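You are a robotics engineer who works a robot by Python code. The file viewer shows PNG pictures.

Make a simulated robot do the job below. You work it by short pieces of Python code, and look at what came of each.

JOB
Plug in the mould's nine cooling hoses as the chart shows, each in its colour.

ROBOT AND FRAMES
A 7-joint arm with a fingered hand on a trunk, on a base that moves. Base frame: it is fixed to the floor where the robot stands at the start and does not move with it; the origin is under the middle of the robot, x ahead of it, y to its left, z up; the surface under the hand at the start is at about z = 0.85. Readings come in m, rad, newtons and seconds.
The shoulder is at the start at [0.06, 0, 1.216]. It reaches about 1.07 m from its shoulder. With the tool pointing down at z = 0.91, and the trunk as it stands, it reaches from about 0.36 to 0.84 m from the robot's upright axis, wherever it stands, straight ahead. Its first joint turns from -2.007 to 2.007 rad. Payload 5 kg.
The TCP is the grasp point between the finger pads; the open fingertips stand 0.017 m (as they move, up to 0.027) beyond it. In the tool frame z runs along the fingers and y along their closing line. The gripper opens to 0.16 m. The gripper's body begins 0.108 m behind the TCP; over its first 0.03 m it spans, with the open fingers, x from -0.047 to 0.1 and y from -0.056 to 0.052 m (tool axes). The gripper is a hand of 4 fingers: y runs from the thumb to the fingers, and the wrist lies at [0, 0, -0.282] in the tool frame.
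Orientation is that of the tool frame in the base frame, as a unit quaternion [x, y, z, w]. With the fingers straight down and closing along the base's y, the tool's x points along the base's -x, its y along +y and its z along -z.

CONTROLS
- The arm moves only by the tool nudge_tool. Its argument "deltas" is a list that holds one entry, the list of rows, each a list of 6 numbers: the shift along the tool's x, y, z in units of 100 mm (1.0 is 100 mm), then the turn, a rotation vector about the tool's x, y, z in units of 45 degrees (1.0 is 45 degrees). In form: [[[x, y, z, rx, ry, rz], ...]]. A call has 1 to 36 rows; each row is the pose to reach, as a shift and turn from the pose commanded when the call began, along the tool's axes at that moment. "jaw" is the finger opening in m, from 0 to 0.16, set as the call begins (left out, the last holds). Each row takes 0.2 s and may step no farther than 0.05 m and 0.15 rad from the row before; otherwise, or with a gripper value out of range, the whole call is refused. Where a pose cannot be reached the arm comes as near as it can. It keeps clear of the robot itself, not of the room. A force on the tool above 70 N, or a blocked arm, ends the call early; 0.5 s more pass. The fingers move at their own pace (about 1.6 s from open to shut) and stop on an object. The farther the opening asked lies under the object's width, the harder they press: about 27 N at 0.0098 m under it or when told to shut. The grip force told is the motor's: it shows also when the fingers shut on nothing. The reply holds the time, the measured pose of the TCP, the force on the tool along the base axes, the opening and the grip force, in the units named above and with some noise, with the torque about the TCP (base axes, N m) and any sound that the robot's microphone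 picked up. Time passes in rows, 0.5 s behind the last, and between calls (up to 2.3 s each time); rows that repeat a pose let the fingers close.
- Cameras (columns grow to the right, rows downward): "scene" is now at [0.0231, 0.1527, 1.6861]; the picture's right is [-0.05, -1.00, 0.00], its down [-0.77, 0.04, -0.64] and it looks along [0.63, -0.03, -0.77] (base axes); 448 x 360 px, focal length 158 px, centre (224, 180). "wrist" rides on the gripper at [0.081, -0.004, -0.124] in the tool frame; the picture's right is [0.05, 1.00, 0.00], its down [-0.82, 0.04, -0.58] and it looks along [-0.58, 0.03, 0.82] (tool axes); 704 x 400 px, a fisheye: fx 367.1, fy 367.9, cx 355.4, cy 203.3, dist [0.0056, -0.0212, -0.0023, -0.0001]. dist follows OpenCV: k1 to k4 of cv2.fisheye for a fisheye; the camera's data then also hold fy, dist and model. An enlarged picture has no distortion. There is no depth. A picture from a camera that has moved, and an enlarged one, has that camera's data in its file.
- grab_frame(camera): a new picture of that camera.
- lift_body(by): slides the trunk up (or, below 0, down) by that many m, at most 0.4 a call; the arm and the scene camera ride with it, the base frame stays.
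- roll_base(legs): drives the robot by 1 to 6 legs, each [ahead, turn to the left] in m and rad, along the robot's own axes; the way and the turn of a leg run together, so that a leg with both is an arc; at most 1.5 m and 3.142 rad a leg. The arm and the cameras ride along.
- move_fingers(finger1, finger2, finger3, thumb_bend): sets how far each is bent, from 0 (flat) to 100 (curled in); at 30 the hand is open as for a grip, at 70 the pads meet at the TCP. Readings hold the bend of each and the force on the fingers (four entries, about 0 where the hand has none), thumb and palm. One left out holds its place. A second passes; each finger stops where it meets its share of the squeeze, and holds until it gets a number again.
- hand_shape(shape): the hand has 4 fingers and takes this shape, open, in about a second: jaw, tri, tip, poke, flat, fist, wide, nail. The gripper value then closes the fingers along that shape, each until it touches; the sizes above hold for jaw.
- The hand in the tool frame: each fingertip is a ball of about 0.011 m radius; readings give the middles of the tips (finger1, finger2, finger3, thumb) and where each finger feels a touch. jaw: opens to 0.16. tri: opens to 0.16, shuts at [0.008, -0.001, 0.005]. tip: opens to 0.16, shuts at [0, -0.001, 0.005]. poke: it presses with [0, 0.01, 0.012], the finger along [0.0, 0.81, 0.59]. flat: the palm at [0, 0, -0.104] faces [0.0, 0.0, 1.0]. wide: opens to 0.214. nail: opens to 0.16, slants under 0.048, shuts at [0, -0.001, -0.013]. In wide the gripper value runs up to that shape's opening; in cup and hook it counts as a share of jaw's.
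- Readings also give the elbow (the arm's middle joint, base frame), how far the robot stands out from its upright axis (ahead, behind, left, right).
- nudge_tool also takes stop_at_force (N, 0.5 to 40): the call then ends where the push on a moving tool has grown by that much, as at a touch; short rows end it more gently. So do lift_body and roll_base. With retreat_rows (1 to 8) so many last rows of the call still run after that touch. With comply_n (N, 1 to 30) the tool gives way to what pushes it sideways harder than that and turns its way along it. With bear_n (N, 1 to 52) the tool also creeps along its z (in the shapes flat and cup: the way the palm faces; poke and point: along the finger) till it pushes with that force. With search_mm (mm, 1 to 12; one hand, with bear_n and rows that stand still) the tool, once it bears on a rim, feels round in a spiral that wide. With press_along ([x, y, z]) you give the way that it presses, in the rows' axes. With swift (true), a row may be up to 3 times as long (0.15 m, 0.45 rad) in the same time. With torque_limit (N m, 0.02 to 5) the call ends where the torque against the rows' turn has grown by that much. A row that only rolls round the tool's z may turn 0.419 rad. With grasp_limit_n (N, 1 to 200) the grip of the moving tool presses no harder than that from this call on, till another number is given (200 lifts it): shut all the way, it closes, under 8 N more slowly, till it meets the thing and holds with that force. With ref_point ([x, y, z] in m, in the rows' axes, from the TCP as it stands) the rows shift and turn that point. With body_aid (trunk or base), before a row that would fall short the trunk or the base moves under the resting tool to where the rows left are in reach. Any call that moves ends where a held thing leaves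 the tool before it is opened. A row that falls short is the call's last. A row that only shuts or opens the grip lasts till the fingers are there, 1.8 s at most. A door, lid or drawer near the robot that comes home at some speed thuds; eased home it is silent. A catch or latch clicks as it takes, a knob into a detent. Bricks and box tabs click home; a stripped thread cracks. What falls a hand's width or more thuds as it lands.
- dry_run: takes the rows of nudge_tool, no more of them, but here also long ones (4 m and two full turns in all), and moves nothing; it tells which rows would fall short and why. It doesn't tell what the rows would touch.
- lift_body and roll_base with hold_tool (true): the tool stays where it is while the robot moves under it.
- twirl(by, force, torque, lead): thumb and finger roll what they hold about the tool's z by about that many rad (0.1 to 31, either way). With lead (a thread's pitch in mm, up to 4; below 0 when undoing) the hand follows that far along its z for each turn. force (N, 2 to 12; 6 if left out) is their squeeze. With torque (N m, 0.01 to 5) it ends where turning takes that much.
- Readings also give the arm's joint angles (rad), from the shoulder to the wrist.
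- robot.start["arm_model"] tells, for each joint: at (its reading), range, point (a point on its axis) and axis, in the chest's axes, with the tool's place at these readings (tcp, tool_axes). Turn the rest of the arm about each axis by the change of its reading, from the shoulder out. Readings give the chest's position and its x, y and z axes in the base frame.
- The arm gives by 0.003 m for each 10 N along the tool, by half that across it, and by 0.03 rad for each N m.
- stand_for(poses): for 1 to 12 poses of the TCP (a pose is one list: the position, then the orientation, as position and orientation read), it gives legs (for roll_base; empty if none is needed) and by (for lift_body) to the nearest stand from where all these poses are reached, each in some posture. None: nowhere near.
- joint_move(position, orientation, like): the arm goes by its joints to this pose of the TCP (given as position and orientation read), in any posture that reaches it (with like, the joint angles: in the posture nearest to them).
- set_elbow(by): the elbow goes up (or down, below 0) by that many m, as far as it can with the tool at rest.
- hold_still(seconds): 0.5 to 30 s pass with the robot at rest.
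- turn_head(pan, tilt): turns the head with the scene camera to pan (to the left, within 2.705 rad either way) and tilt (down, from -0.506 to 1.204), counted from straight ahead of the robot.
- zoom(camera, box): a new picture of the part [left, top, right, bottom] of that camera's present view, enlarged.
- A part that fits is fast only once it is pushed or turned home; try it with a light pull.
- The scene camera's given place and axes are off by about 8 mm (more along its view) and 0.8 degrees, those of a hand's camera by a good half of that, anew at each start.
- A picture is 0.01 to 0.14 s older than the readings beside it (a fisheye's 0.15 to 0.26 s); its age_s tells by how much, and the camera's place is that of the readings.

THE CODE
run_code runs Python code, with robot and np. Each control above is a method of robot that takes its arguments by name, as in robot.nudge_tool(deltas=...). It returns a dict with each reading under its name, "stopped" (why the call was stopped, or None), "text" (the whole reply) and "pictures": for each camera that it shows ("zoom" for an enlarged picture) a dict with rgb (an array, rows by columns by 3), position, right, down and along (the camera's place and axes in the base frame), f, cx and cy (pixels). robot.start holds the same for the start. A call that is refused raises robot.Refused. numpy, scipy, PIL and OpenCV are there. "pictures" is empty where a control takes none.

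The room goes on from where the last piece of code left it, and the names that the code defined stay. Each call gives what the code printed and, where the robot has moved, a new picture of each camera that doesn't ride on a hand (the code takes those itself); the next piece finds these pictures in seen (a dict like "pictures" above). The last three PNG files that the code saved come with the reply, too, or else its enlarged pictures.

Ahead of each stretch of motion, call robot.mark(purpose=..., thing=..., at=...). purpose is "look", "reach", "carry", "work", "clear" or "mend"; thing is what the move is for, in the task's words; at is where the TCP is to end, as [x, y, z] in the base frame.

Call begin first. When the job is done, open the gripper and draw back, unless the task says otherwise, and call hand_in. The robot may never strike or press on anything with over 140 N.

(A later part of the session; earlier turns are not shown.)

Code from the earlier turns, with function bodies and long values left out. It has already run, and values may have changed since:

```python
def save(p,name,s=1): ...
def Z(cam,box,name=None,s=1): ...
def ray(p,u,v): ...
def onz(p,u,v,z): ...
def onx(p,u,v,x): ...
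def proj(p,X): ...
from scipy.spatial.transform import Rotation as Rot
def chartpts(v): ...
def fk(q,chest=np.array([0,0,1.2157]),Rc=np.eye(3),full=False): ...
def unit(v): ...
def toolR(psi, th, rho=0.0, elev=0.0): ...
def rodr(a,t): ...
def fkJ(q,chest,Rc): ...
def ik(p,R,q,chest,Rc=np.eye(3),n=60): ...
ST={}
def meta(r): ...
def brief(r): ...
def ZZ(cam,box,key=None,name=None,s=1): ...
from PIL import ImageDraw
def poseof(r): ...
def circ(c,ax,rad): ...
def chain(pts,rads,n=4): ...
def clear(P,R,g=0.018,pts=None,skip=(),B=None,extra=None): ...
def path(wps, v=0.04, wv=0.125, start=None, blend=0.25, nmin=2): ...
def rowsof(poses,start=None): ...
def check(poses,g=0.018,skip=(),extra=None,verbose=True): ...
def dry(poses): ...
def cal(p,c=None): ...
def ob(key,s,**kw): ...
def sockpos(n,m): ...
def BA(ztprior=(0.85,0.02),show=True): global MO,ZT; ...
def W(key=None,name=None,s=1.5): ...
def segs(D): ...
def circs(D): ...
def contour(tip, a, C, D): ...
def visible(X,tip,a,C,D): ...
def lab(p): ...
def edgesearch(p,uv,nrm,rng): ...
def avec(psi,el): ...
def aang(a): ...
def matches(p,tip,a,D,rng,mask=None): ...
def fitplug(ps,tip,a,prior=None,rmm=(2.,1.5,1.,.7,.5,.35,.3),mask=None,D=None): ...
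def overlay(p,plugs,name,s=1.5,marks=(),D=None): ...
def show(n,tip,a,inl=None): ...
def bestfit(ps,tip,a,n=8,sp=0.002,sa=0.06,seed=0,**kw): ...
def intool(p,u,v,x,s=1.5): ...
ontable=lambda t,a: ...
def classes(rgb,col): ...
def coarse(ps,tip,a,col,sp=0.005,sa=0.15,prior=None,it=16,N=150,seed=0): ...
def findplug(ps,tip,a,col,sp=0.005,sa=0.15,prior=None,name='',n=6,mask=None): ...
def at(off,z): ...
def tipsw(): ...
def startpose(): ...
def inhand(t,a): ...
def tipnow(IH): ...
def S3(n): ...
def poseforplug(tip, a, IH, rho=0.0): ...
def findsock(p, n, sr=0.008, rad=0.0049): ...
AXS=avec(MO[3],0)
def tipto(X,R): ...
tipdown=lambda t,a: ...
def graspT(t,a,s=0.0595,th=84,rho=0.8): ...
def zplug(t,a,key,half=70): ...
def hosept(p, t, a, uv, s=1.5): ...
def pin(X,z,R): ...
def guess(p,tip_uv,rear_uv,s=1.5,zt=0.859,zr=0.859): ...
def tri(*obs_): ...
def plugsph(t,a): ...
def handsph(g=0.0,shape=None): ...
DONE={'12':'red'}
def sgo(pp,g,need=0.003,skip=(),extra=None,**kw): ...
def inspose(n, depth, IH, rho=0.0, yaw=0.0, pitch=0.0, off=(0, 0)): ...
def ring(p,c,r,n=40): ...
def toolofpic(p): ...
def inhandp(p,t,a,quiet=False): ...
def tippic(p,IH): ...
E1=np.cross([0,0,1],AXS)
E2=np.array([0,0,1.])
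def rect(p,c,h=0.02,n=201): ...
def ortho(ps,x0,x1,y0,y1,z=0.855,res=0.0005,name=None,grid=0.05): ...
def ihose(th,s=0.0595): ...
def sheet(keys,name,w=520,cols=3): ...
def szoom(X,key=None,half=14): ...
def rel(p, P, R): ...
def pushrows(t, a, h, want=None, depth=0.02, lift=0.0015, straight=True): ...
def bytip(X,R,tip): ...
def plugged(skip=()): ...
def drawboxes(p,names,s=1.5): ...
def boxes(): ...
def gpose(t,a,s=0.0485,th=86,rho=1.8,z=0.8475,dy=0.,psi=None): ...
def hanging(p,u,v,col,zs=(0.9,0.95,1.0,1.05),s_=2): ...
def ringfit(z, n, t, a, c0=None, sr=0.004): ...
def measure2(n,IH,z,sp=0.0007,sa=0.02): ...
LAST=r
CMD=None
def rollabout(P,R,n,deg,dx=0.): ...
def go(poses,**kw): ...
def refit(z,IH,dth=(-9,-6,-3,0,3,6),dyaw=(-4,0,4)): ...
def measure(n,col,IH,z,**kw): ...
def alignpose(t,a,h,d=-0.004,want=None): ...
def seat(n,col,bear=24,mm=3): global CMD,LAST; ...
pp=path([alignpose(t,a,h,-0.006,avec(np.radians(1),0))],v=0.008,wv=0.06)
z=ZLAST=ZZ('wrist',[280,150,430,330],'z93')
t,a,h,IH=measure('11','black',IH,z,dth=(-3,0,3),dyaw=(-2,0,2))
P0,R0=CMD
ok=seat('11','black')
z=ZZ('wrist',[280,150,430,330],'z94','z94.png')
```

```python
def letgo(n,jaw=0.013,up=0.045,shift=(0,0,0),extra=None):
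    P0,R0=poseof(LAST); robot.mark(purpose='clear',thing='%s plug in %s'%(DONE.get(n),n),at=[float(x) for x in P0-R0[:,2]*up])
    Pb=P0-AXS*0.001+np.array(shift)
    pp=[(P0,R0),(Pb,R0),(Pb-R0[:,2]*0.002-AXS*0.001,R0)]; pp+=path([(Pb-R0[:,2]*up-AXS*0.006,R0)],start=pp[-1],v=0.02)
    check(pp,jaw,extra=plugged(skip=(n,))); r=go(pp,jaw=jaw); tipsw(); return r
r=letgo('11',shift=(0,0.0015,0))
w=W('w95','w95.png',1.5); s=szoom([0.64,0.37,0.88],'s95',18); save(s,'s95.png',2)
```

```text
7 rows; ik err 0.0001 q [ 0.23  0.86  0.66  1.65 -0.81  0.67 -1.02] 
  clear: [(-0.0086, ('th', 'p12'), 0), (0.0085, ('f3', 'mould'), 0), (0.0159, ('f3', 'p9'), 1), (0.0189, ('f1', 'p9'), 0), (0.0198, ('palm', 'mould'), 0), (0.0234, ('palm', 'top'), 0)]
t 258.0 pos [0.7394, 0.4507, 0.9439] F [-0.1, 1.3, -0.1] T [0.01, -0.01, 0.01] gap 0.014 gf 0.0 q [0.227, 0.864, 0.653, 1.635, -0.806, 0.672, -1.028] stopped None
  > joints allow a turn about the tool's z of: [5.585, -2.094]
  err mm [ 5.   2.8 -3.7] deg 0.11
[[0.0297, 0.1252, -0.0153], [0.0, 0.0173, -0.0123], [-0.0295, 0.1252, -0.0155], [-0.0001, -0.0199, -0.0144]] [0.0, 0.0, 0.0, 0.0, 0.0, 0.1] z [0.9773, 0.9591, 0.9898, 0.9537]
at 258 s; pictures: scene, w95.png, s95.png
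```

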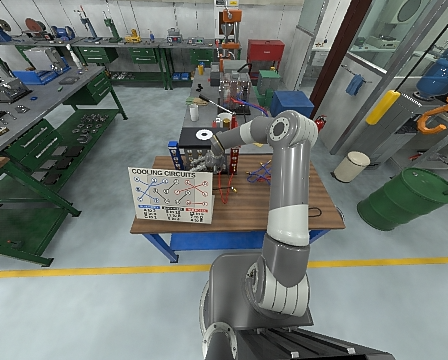

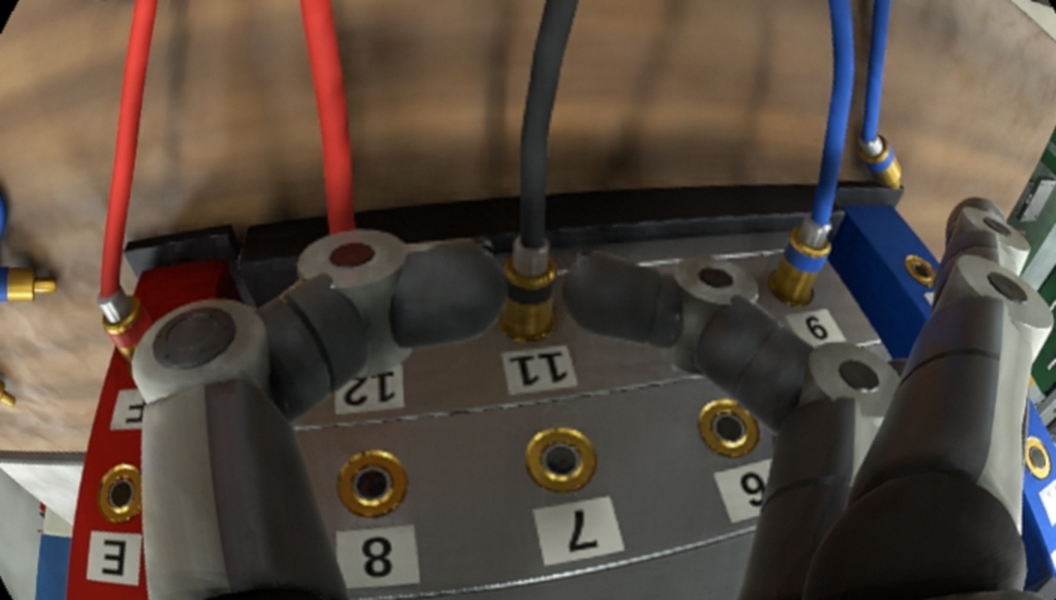

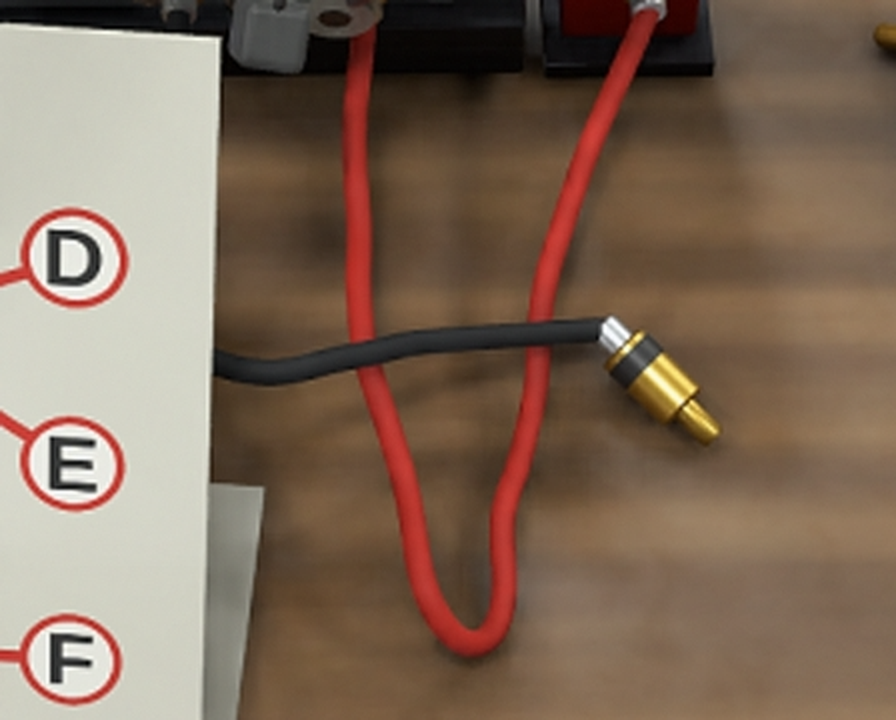

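```python
def resync(p=None):
    global CMD
    P,R=poseof(LAST)
    if p is not None: Pp,Rp=toolofpic(p); P=(P+Pp)/2
    CMD=(P,R)
resync(w)
nose=lambda t,a:[(t[2]-0.8535)/0.0012]
s=szoom([0.64,0.295,0.865],'s95z',7)
ts,as_=findplug([s],[0.625,0.275,0.854],avec(np.radians(-130),-0.4),'black',sp=0.01,sa=0.25,prior=nose,name='swivel'); print(ts-as_*0.05)
overlay(s,[(ts,as_)],'o.png',1.5)
IHC=(np.array([-0.0443,-0.0022,0.0109]),unit([-0.9255,0,0.3782]))
for psi in(-130,-120,-110):
    aa=avec(np.radians(psi),aang(as_)[1]); tt=ts-as_*0.05+aa*0.05
    P,R=poseforplug(tt,aa,IHC,0); print(psi,P,clear(P,R,0.024,extra=plugged())[:4])
```

```text
swivel tip [0.6266 0.2835 0.853 ] psi -134.2 el -15.9 inl (99, 461)
[0.6602 0.3179 0.8666]
-130 [0.66   0.3143 0.8589] [(-0.0063, 'f1', 'pF'), (0.0098, 'f1', 'table'), (0.0106, 'th', 'table'), (0.0112, 'f2', 'table')]
-120 [0.6606 0.3144 0.8589] [(-0.012, 'f1', 'pF'), (0.0024, 'f1', 'postR'), (0.0074, 'f2', 'pF'), (0.0098, 'f1', 'table')]
-110 [0.6612 0.3145 0.8589] [(-0.0024, 'f1', 'postR'), (-0.0016, 'f2', 'pF'), (0.0015, 'f1', 'pF'), (0.0098, 'f1', 'table')]
at 258 s; pictures: o.png
```

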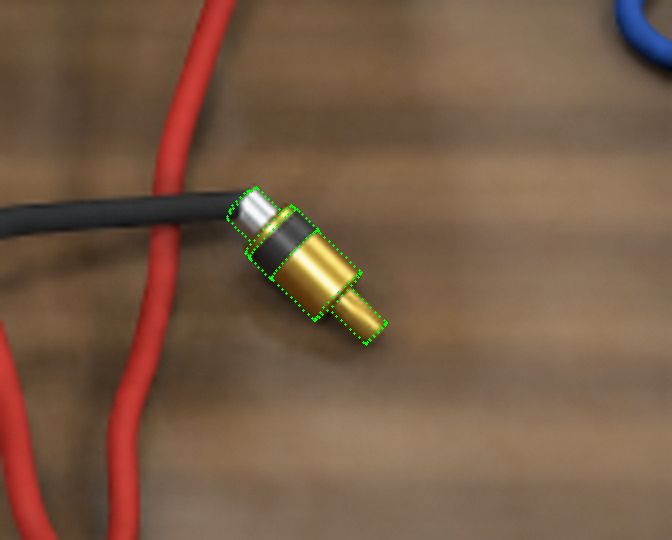

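```python
def cradlepose(t,a,psi=None,rho=0.,dz=0.):
    psi=np.degrees(aang(a)[0]) if psi is None else psi
    aa=avec(np.radians(psi),aang(a)[1]); tt=t-a*0.05+aa*0.05; P,R=poseforplug(tt,aa,IHC,rho); return P+[0,0,dz],R
Pg,Rg=cradlepose(ts,as_,-138,0)
robot.mark(purpose='reach',thing='free black plug (for socket 8)',at=[float(x) for x in Pg])
wps=[(np.array([0.69,0.37,0.985]),toolR(-18,86,6)),(np.array([0.642,0.305,0.975]),toolR(-80,86,3)),(Pg+[-0.006,-0.003,0.065],Rg),(Pg+[0,0,0.034],Rg)]
pp=path(wps,v=0.035,wv=0.135)
r=sgo(pp,0.024,need=0.003,jaw=0.024,exact=True)
if r:
    tipsw(); w=W('w96','w96.png',1.3); z=zplug(ts,as_,'z96',60)
    t1,a1=findplug([z],ts,as_,'black',sp=0.005,sa=0.15,prior=nose,name='swivel'); overlay(z,[(t1,a1)],'o.png',1)
```

```text
21 rows; ik err 0.0002 q [-0.07  0.81  0.09  1.66 -0.42  0.9   0.88] 
  clear: [(0.008, ('f3', 'mould'), 8), (0.0114, ('f1', 'postR'), 15), (0.0133, ('f3', 'postR'), 10), (0.0216, ('f1', 'pF'), 20), (0.0223, ('cam', 'chart'), 6), (0.0252, ('f1', 'mould'), 11)]
t 262.7 pos [0.6609, 0.3139, 0.8956] F [0.1, -0.6, 0.5] T [-0.01, 0.01, -0.01] gap 0.0229 gf 0.0 q [-0.07, 0.812, 0.086, 1.655, -0.421, 0.909, 0.873] stopped None
  > joints allow a turn about the tool's z of: [3.491, -4.189]
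  err mm [ 1.4 -0.5  2.7] deg 0.20
[[0.0297, 0.1252, -0.0153], [0.0, 0.0231, -0.0118], [-0.0295, 0.1252, -0.0155], [0.0002, -0.0248, -0.0137]] [0.0, 0.0, 0.0, 0.0, 0.1, 0.0] z [0.9076, 0.9074, 0.9145, 0.9092]
swivel tip [0.6274 0.283  0.8531] psi -133.1 el -18.4 inl (95, 382)
at 263 s; pictures: scene, w96.png, o.png
```

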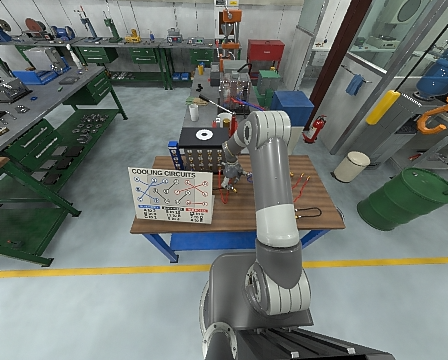

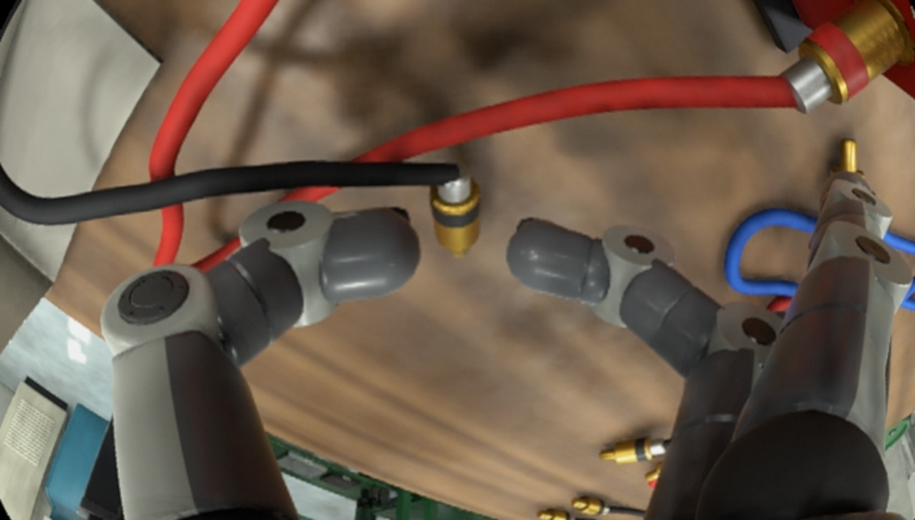

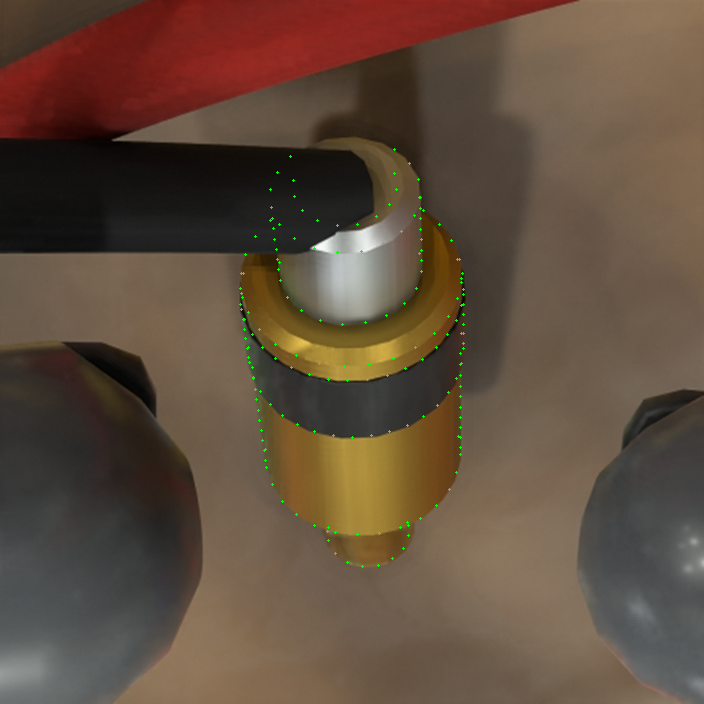

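```python
rig=lambda n: plugsph(S3(n)+AXS*0.013,AXS)[2:]
for psi in(-134,-130,-126,-122):
    P,R=cradlepose(t1,a1,psi,0); print(psi,P,clear(P-R[:,1]*0.004,R,0.024,extra={'F':rig('F')})[:3])
Pg,Rg=rel(z,*cradlepose(t1,a1,-130,0)); Pg=Pg-Rg[:,1]*0.003
r=go(path([(Pg,Rg)],v=0.012),exact=True); tipsw()
w=W('w97','w97.png',1.3); z=ZZ('wrist',[280,130,430,310],'z97')
t2,a2=findplug([z],t1,a1,'black',sp=0.004,sa=0.15,prior=nose,name='swivel'); inhandp(z,t2,a2); overlay(z,[(t2,a2)],'o.png',1)
```

```text
-134 [0.6596 0.3144 0.861 ] [(0.0073, 'f1', 'F'), (0.0128, 'th', 'table'), (0.0133, 'f1', 'table')]
-130 [0.6599 0.3143 0.861 ] [(0.0023, 'f1', 'F'), (0.0128, 'th', 'table'), (0.0133, 'f1', 'table')]
-126 [0.6601 0.3144 0.861 ] [(-0.0018, 'f1', 'F'), (0.0123, 'f1', 'postR'), (0.0128, 'th', 'table')]
-122 [0.6603 0.3144 0.861 ] [(-0.0048, 'f1', 'F'), (0.0076, 'f1', 'postR'), (0.0128, 'th', 'table')]
t 264.0 pos [0.6581, 0.3165, 0.8608] F [0.3, -0.2, 0.9] T [0.02, -0.01, 0.02] gap 0.023 gf 0.0 q [-0.045, 0.85, 0.113, 1.696, -0.422, 0.77, 0.813] stopped None
  > joints allow a turn about the tool's z of: [3.665, -4.189]
  err mm [ 0.8 -1.3  1.6] deg 0.56
[[0.0297, 0.1252, -0.0153], [0.0, 0.0231, -0.0118], [-0.0295, 0.1252, -0.0155], [0.0002, -0.0248, -0.0137]] [0.0, 0.0, 0.0, 0.0, 0.1, 0.0] z [0.8746, 0.8727, 0.8791, 0.8743]
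swivel tip [0.6293 0.2847 0.8547] psi -132.7 el -6.3 inl (98, 342)
  in hand: s 0.0456 off [0.0025 0.0023 0.0142] theta 79.6 yaw -2.5 tip [-0.0423 -0.0012  0.0094]
at 264 s; pictures: scene, w97.png, o.png
```

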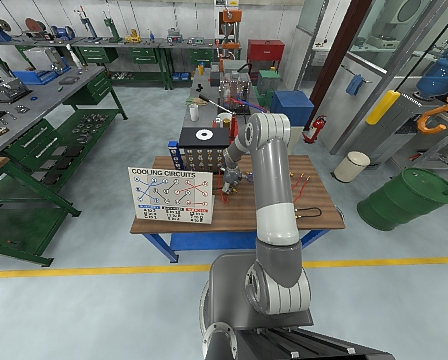

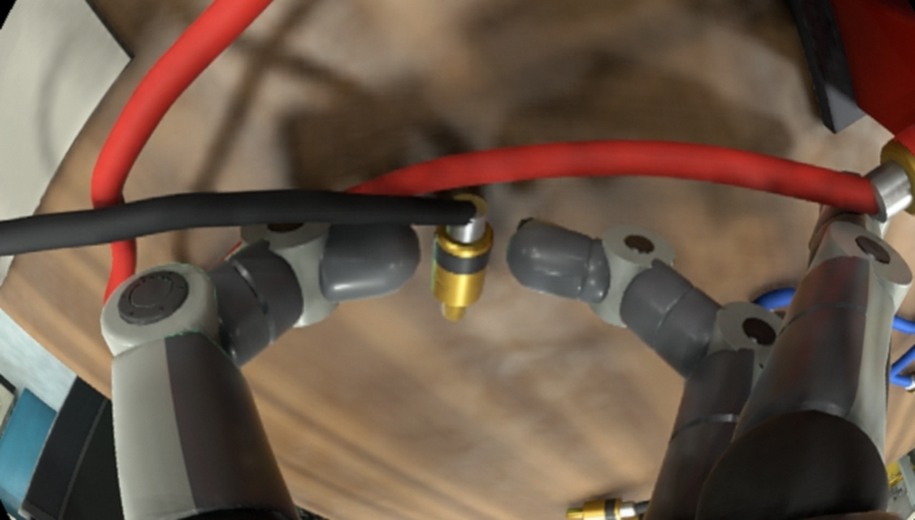

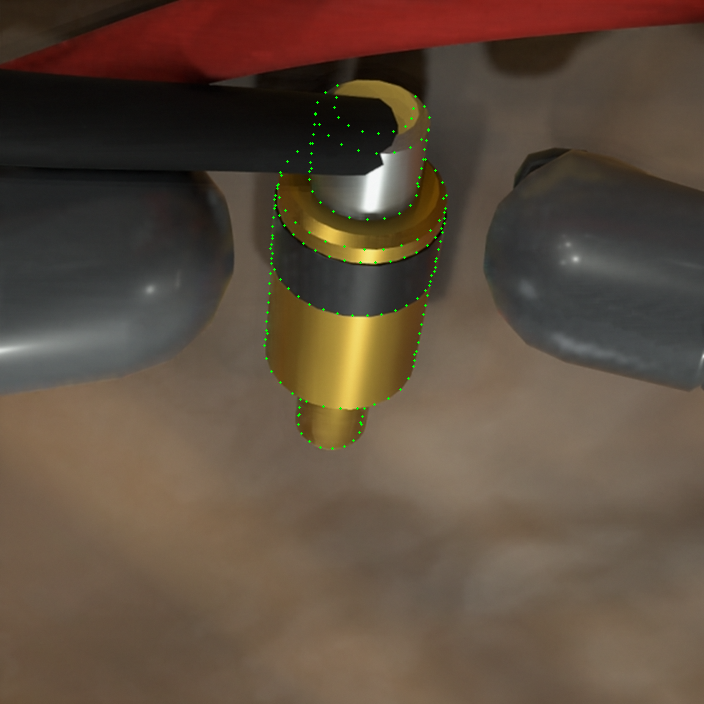

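```python
Pa,Ra=rel(z,*gpose(t2,a2,0.0505,85,0.5,0.8535,psi=-130))
r=go(path([(Pa,Ra)],v=0.008),exact=True); tipsw()
z=ZZ('wrist',[280,130,430,310],'z98')
r=go([(Pa,Ra)]*2,jaw=0.0125,exact=True); tipsw()
z2=ZZ('wrist',[280,130,430,310],'z99'); sheet(['z98','z99'],'o.png',w=600,cols=2)
```

```text
t 264.9 pos [0.662, 0.3179, 0.8545] F [-5.3, -2.0, 3.7] T [0.1, -0.5, -0.29] gap 0.0235 gf 0.1 q [-0.068, 0.874, 0.098, 1.669, -0.429, 0.775, 0.836] stopped None
  > touch: [[0.0392, 0.0875, -0.0611], -, -, -]
  > joints allow a turn about the tool's z of: [3.491, -4.189]
  err mm [-1.3 -2.9  2.9] deg 0.91
[[0.0297, 0.1252, -0.0153], [0.0, 0.0231, -0.0118], [-0.0295, 0.1252, -0.0155], [0.0002, -0.0248, -0.0137]] [3.1, 0.1, 0.0, 0.0, 0.0, 0.0] z [0.8694, 0.8667, 0.8745, 0.8677]
t 266.5 pos [0.6638, 0.3176, 0.8547] F [-1.1, -3.0, 4.5] T [0.04, -0.5, -0.3] gap 0.0111 gf 1.9 q [-0.068, 0.873, 0.096, 1.669, -0.429, 0.771, 0.838] stopped None
  > mean force: [-2.86, -2.69, 3.86]
  > touch: [[0.0311, 0.112, 0.0045], [0.0016, 0.0068, -0.0078], -, [-0.0021, -0.0091, -0.0075]]
  > joints allow a turn about the tool's z of: [3.491, -4.189]
  err mm [ 0.5 -3.2  3.1] deg 1.13
[[0.0304, 0.1111, -0.0046], [-0.0011, 0.0154, -0.0119], [-0.0304, 0.1076, -0.002], [-0.0002, -0.0185, -0.014]] [3.0, 2.7, 0.0, 0.1, 2.7, 0.1] z [0.8588, 0.8669, 0.8609, 0.8684]
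at 267 s; pictures: scene, o.png
```

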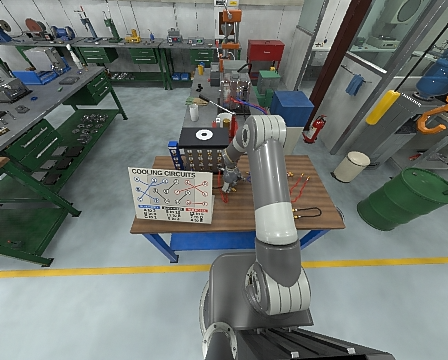

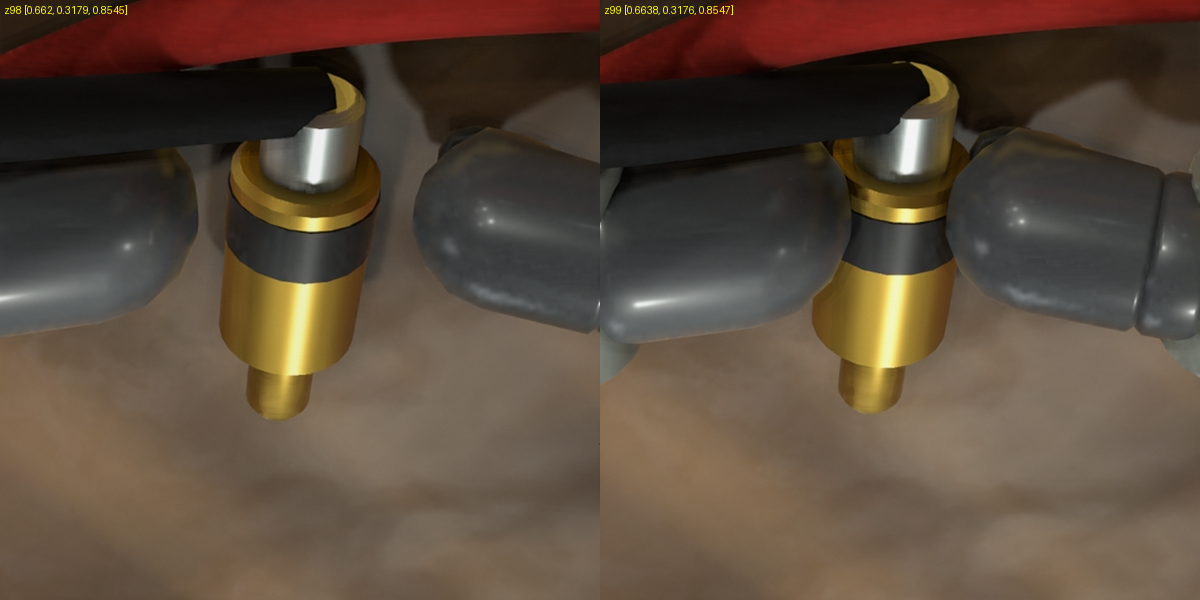

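```python
P0,R0=CMD
robot.mark(purpose='mend',thing='black hose near its free plug',at=[0.655,0.372,0.875])
Rh=toolR(-108,88,22,-15); Ph=np.array([0.652,0.352,0.925])
wps=[(P0+[-0.012,-0.012,0.014],R0),(P0+[-0.02,-0.008,0.05],toolR(-128,90,12)),(Ph,Rh)]
pp=[(P0+[-0.001,-0.001,0.002],R0)]; pp+=path(wps,v=0.018,wv=0.1,start=pp[0],blend=0.15)
o=check(pp,0.024,skip=('table',),extra=plugged())
print([clear(P,R,0.024,skip=('table',),extra={'F':rig('F')})[0] for P,R in pp])
```

```text
11 rows; ik err 0.0002 q [-0.19  0.57 -0.02  2.16 -0.51 -0.03  1.08] 
  clear: [(-0.0108, ('f1', 'pF'), 0), (0.0129, ('f1', 'postR'), 0), (0.0152, ('f2', 'pF'), 0), (0.0359, ('f1', 'mould'), 10), (0.0377, ('cam', 'p12'), 0), (0.0429, ('palm', 'chart'), 10)]
[(-0.003, 'f1', 'F'), (0.001, 'f1', 'F'), (0.01, 'f1', 'F'), (0.0164, 'f1', 'F'), (0.0249, 'f1', 'F'), (0.027, 'f1', 'F'), (0.0273, 'f1', 'postR'), (0.0258, 'f1', 'postR'), (0.0251, 'f1', 'postR'), (0.025, 'f1', 'postR'), (0.0255, 'f1', 'postR')]
at 267 s; pictures: none, as the robot has not moved
```

```python
r=go(pp,jaw=0.024,exact=True); tipsw()
w=W('w100','w100.png',1.5); s=szoom([0.64,0.37,0.88],'s100',18); save(s,'s100.png',2)
```

```text
t 269.2 pos [0.6513, 0.3506, 0.926] F [0.2, -0.1, -0.7] T [-0.02, 0.0, 0.0] gap 0.0244 gf 0.1 q [-0.183, 0.56, -0.016, 2.157, -0.497, -0.016, 1.054] stopped None
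  > joints allow a turn about the tool's z of: [3.84, -6.109]
  err mm [-0.7 -1.4  1. ] deg 0.56
[[0.0302, 0.1243, -0.0151], [0.0, 0.023, -0.0117], [-0.03, 0.1185, -0.0091], [-0.0002, -0.0253, -0.0144]] [0.0, 0.0, 0.1, 0.1, 0.0, 0.0] z [0.9911, 0.9449, 0.9703, 0.9299]
at 269 s; pictures: scene, w100.png, s100.png
```

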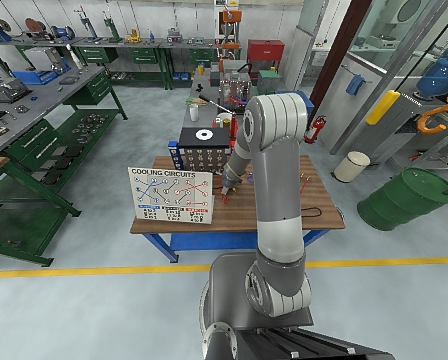

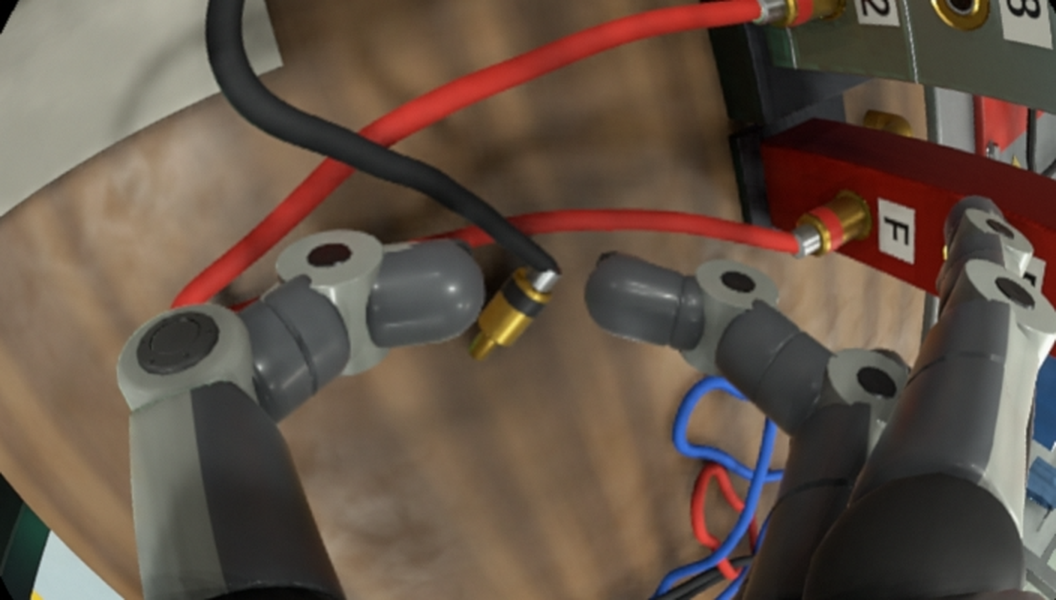

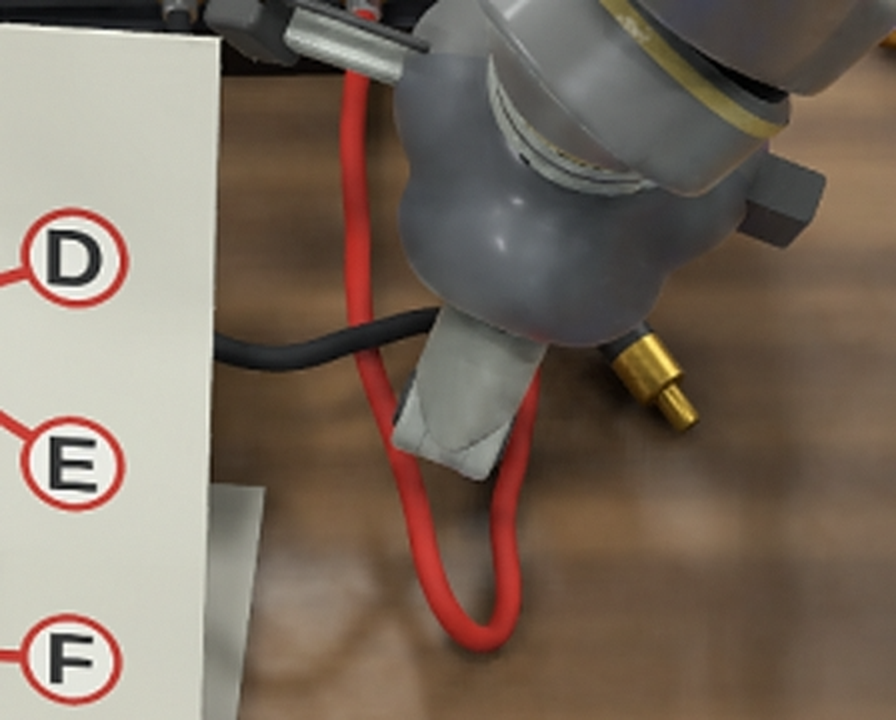

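```python
def tricurve(pa,A,sa,pb,B,sb):
    qa,qb=cal(pa),cal(pb); B=np.array(B,float); tt=np.linspace(0,len(B)-1,200); Bd=np.stack([np.interp(tt,np.arange(len(B)),B[:,k]) for k in(0,1)],1)
    rb=[ray(qb,(u+.5)/sb-.5,(v+.5)/sb-.5) for u,v in Bd]; out=[]
    for u,v in A:
        o,d=ray(qa,(u+.5)/sa-.5,(v+.5)/sa-.5); best=None
        for i,(o2,d2) in enumerate(rb):
            M_=np.array([[1,-d@d2],[d@d2,-1]]); l=np.linalg.solve(M_,[(o2-o)@d,(o2-o)@d2]); X1,X2=o+d*l[0],o2+d2*l[1]; e=np.linalg.norm(X1-X2)
            if best is None or e<best[0]: best=(e,X1,i)
        out.append(best[1]); print((u,v),np.round(best[1],4),'miss %.1f'%(best[0]*1000),'i',best[2])
    return np.array(out)
w=ST['w100']; s=ST['s100']
tricurve(w,[(226,40),(250,102),(300,132),(352,149),(410,174),(460,200),(500,230)],1.5,s,[(215,348),(250,357),(290,357),(330,345),(380,328),(438,318),(480,316),(580,318)],2)
print('R1 left'); tricurve(w,[(250,255),(330,178),(400,122),(500,77)],1.5,s,[(430,570),(415,500),(390,420),(362,340),(355,250),(352,150)],2)
zz=ZZ('wrist',[280,130,400,250],'z100')
ts,as_=findplug([zz],[0.632,0.288,0.854],avec(np.radians(-140),-0.3),'black',sp=0.008,sa=0.2,prior=nose,name='swivel'); print(ts-as_*0.05)
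```

```text
(226, 40) [0.6062 0.433  0.9323] miss 0.1 i 23
(250, 102) [0.6057 0.4182 0.9324] miss 0.1 i 60
(300, 132) [0.6125 0.407  0.9282] miss 0.1 i 86
(352, 149) [0.6216 0.3973 0.9209] miss 0.1 i 104
(410, 174) [0.6329 0.3834 0.9105] miss 0.3 i 127
(460, 200) [0.6447 0.367  0.8972] miss 0.2 i 156
(500, 230) [0.6561 0.3465 0.8811] miss 0.1 i 182
R1 left
(250, 255) [0.6041 0.3999 0.9901] miss 0.1 i 163
(330, 178) [0.6119 0.3861 0.8712] miss 0.0 i 64
(400, 122) [0.6345 0.3985 0.9229] miss 0.0 i 139
(500, 77) [0.6604 0.3995 0.9257] miss 0.0 i 170
swivel tip [0.6318 0.2904 0.8545] psi -145.2 el -15.2 inl (87, 497)
[0.6714 0.3179 0.8676]
at 269 s; pictures: 454_zoom.png
```

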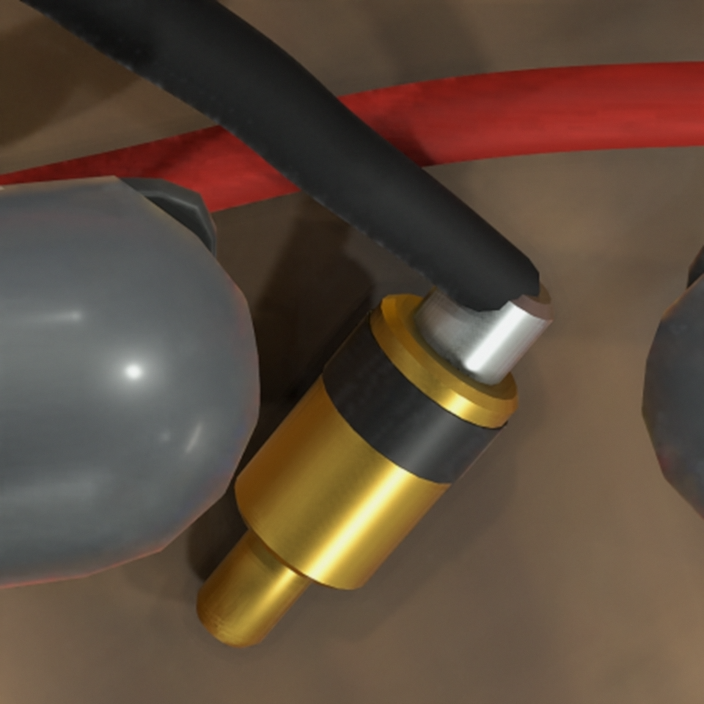

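```python
def hosepose(X,psi,el,rho,th=85,zt=-0.0075):
    R=toolR(psi,th,rho,el); return np.array(X)-R@np.array([0,-0.0015,zt]),R
Xh=np.array([0.6435,0.3686,0.8985])
Pg,Rg=hosepose(Xh,-60,-24,24)
robot.mark(purpose='reach',thing='black hose near its free plug',at=[float(x) for x in Pg])
pp=path([(Pg-Rg[:,2]*0.028,Rg),(Pg,Rg)],v=0.012,wv=0.13,blend=0.15)
print(clear(Pg,Rg,0.004,extra=plugged())[:4])
r=sgo(pp,0.024,need=0.002,exact=True)
if r:
    tipsw(); w=W('w101','w101.png',1.5); s=szoom([0.64,0.37,0.88],'s101',18); save(s,'s101.png',2)
```

```text
[(0.0033, 'f3', 'p12'), (0.029, 'f1', 'p11'), (0.0299, 'th', 'table'), (0.0333, 'f1', 'p12')]
11 rows; ik err 0.0001 q [ 0.81  1.07  0.96  1.99 -1.04  0.42  0.12] 
  clear: [(0.013, ('f3', 'p12'), 10), (0.0213, ('f3', 'mould'), 10), (0.0257, ('f3', 'postR'), 4), (0.0262, ('th', 'table'), 10), (0.0269, ('f1', 'postR'), 0), (0.0278, ('f1', 'mould'), 2)]
t 271.8 pos [0.6469, 0.3734, 0.8941] F [-0.6, 0.4, 0.7] T [0.03, -0.02, 0.01] gap 0.0244 gf 0.0 q [0.785, 1.04, 0.939, 1.991, -0.974, 0.407, 0.082] stopped None
  > joints allow a turn about the tool's z of: [4.712, -3.142]
  err mm [0.5 0.9 1.5] deg 0.38
[[0.0302, 0.1243, -0.0151], [0.0, 0.023, -0.0117], [-0.0306, 0.1239, -0.0146], [-0.0002, -0.0253, -0.0144]] [0.0, 0.0, 0.0, 0.1, 0.0, 0.0] z [0.9629, 0.9127, 0.9424, 0.8972]
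at 272 s; pictures: scene, w101.png, s101.png
```

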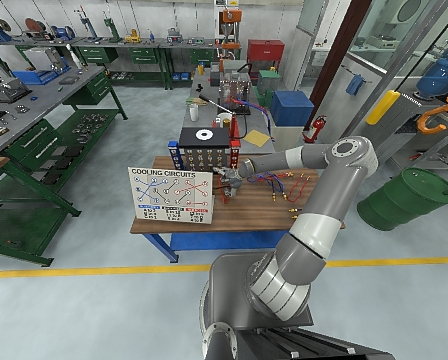

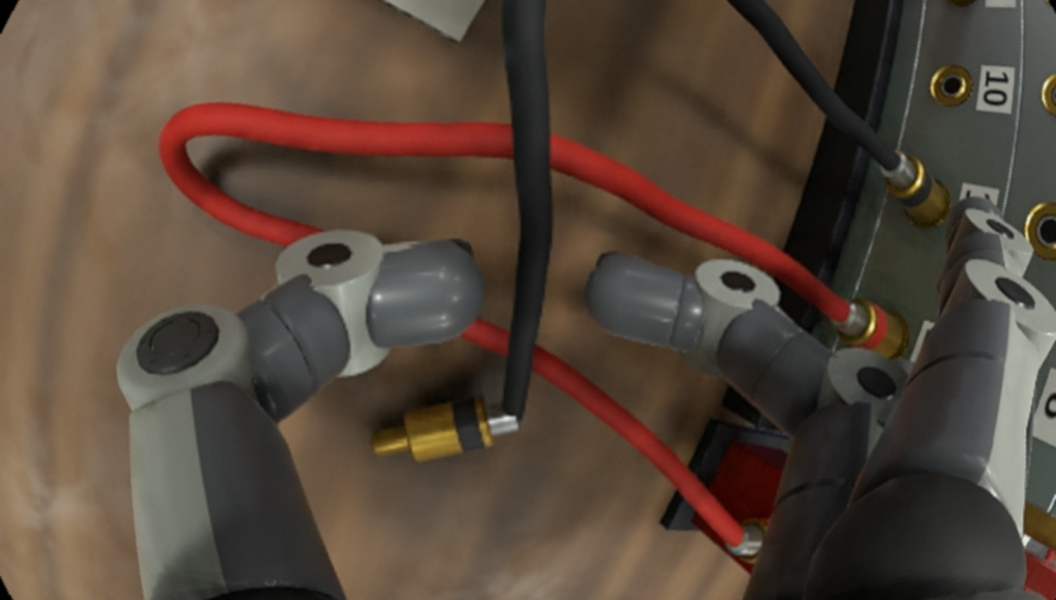

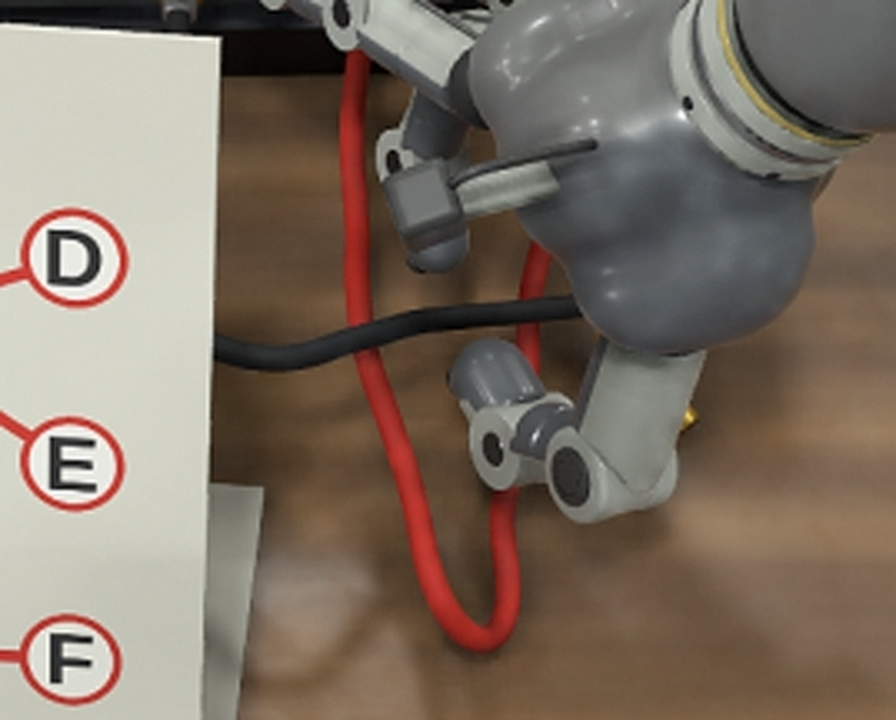

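```python
w=ST['w101']; s=ST['s101']
C=tricurve(w,[(531,170),(534,220),(531,260),(526,300),(521,350)],1.5,s,[(330,346),(380,329),(420,320),(470,314),(520,310),(575,307),(620,305)],2)
P,R=toolofpic(w); print(np.round((C-P)@R,4))
```

```text
(531, 170) [0.6254 0.3914 0.9181] miss 0.1 i 35
(534, 220) [0.634  0.3822 0.9093] miss 0.1 i 59
(531, 260) [0.6394 0.3731 0.904 ] miss 0.1 i 80
(526, 300) [0.6449 0.3628 0.8982] miss 0.0 i 101
(521, 350) [0.6552 0.347  0.886 ] miss 0.2 i 132
[[ 0.033  -0.0028 -0.0158]
 [ 0.0186 -0.0014 -0.0105]
 [ 0.007  -0.0014 -0.0089]
 [-0.006  -0.0021 -0.0073]
 [-0.0277 -0.0025 -0.0016]]
at 272 s; pictures: none, as the robot has not moved
```

```python
P0,R0=CMD
r=go([(P0,R0)]*5,jaw=0.0,exact=True,grasp_limit_n=10); tipsw()
z=ZZ('wrist',[280,130,430,310],'z102','z102.png',0.8)
```

```text
t 274.7 pos [0.6466, 0.3732, 0.8942] F [0.1, -0.4, 0.1] T [-0.01, -0.03, 0.01] gap 0.0 gf 10.2 q [0.785, 1.038, 0.939, 1.993, -0.974, 0.405, 0.084] stopped None
  > mean force: [0.21, 0.06, -0.12]
  > joints allow a turn about the tool's z of: [4.712, -3.142]
  err mm [0.2 0.7 1.6] deg 0.38
[[0.0296, 0.0958, 0.0039], [0.0006, 0.0086, -0.011], [-0.03, 0.0971, 0.0038], [-0.0004, -0.0152, -0.0126]] [0.0, 0.0, 0.1, 0.1, 0.1, 0.1] z [0.9358, 0.9071, 0.9168, 0.8994]
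at 275 s; pictures: scene, z102.png
```

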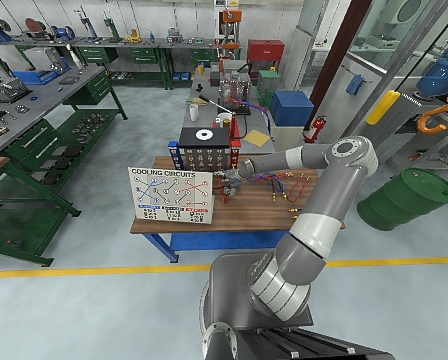

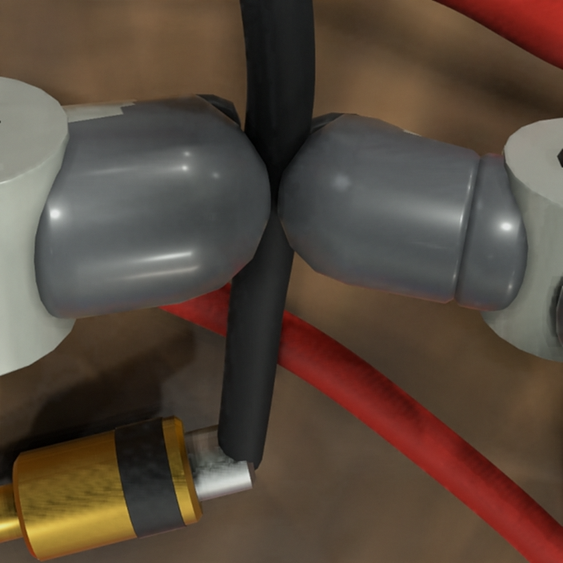

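```python
robot.mark(purpose='carry',thing='black hose end onto clear bench',at=[0.63,0.275,0.852])
wps=[(np.array([0.640,0.345,0.935]),toolR(-72,85,18,-10)),(np.array([0.628,0.245,0.935]),toolR(-105,86,9,0)),(np.array([0.627,0.25,0.89]),toolR(-110,87,8,0)),(np.array([0.632,0.278,0.853]),toolR(-110,88,7.5,0))]
pp=path(wps,v=0.022,wv=0.11,blend=0.2)
r=sgo(pp,0.004,need=0.002,skip=('table',),exact=True)
if r:
    tipsw(); w=W('w103','w103.png',1.5); s=szoom([0.64,0.30,0.88],'s103',22); save(s,'s103.png',2)
```

```text
14 rows; ik err 0.0001 q [ 0.25  0.8   0.39  1.94 -1.02  0.55  1.04] 
  clear: [(0.0099, ('f3', 'p12'), 0), (0.025, ('f1', 'pF'), 6), (0.0267, ('f3', 'pF'), 4), (0.0284, ('cam', 'chart'), 2), (0.0323, ('f1', 'p12'), 1), (0.0336, ('f1', 'p11'), 0)]
t 278.0 pos [0.632, 0.2769, 0.854] F [-0.5, 1.0, 2.3] T [-0.06, 0.01, 0.02] gap 0.0 gf 9.4 q [0.25, 0.81, 0.407, 1.939, -1.051, 0.579, 1.051] stopped None
  > joints allow a turn about the tool's z of: [3.84, -4.189]
  err mm [ 0.  -1.1  1. ] deg 0.85
[[0.0302, 0.0945, 0.0049], [0.0, 0.0088, -0.0124], [-0.0302, 0.0943, 0.0048], [-0.0004, -0.0152, -0.0126]] [0.0, 0.1, 0.0, 0.0, 0.0, 0.1] z [0.8598, 0.8674, 0.8629, 0.8645]
at 279 s; pictures: scene, w103.png, s103.png
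```

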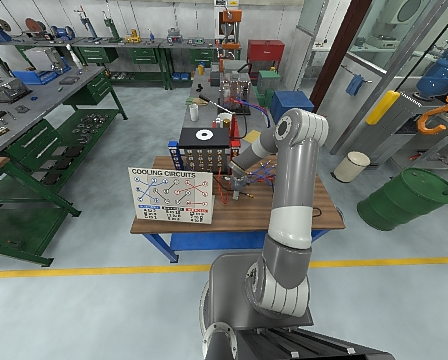

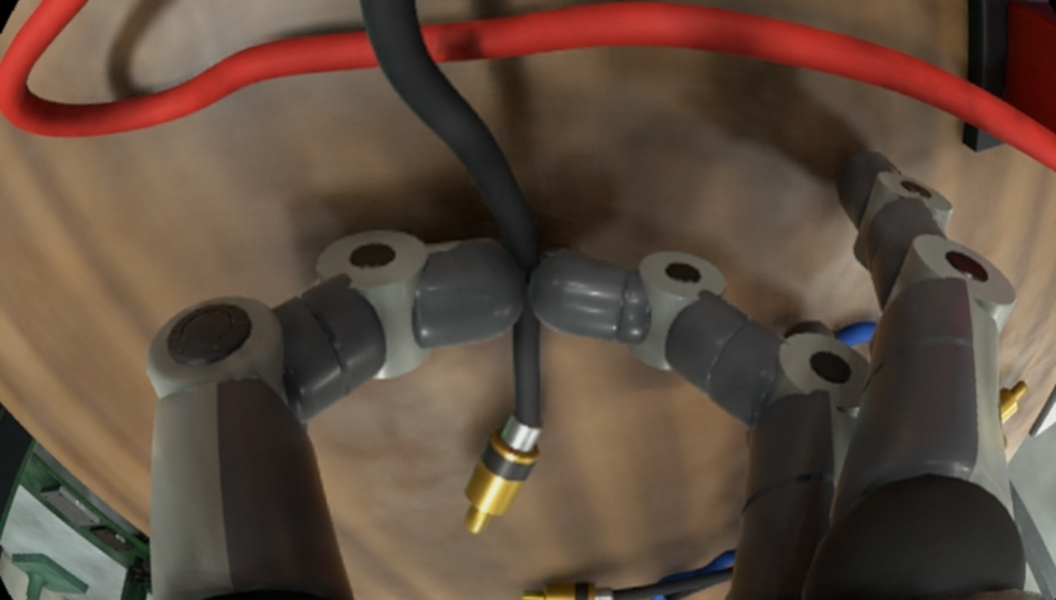

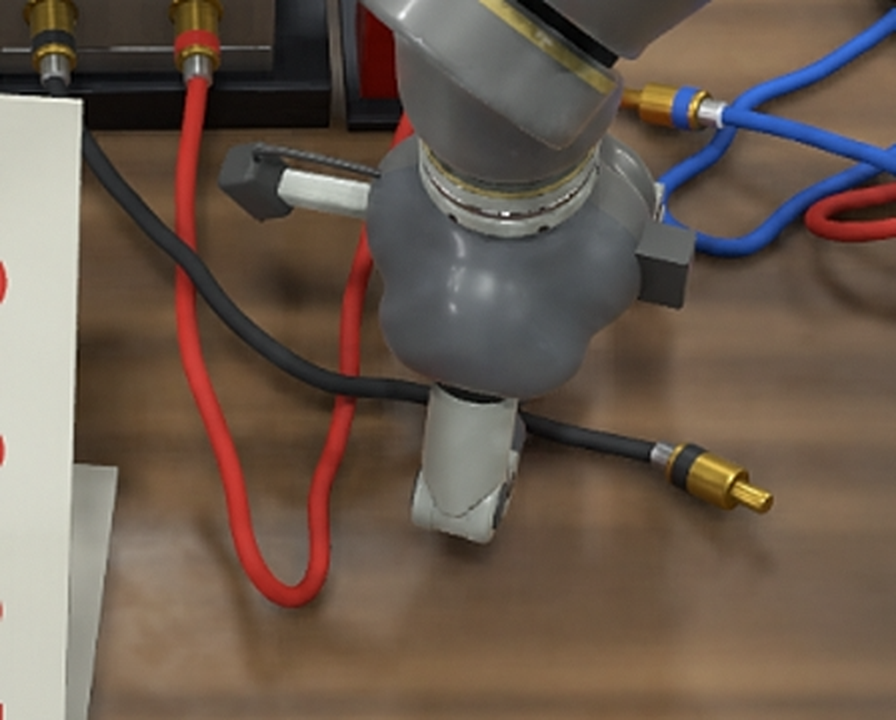

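```python
P0,R0=CMD; Rg=toolR(-108,87,2.5); Pg=np.array([0.632,0.278,0.8492])
robot.mark(purpose='reach',thing='free black plug, sliding along its hose',at=[0.62,0.245,0.849])
r=go([(P0-[0,0,0.001],R0)]+path([(Pg,Rg)],wv=0.05,start=(P0-[0,0,0.001],R0)),jaw=0.005,exact=True,grasp_limit_n=200); tipsw()
w=W('w104','w104.png',1.5); s=szoom([0.64,0.30,0.88],'s104',22); save(s,'s104.png',1.5)
```

```text
t 280.7 pos [0.6331, 0.2776, 0.8506] F [0.5, 1.6, 1.4] T [0.01, 0.0, -0.01] gap 0.0062 gf 0.1 q [0.311, 0.866, 0.478, 1.857, -0.984, 0.712, 0.845] stopped None
  > joints allow a turn about the tool's z of: [3.84, -4.014]
  err mm [ 1.1 -0.4  1.4] deg 0.32
[[0.0296, 0.1238, -0.014], [-0.0006, 0.0141, -0.0118], [-0.0299, 0.1244, -0.0145], [-0.0001, -0.0151, -0.0134]] [0.0, 0.0, 0.0, 0.1, 0.0, 0.0] z [0.8679, 0.863, 0.8718, 0.8634]
at 282 s; pictures: scene, w104.png, s104.png
```

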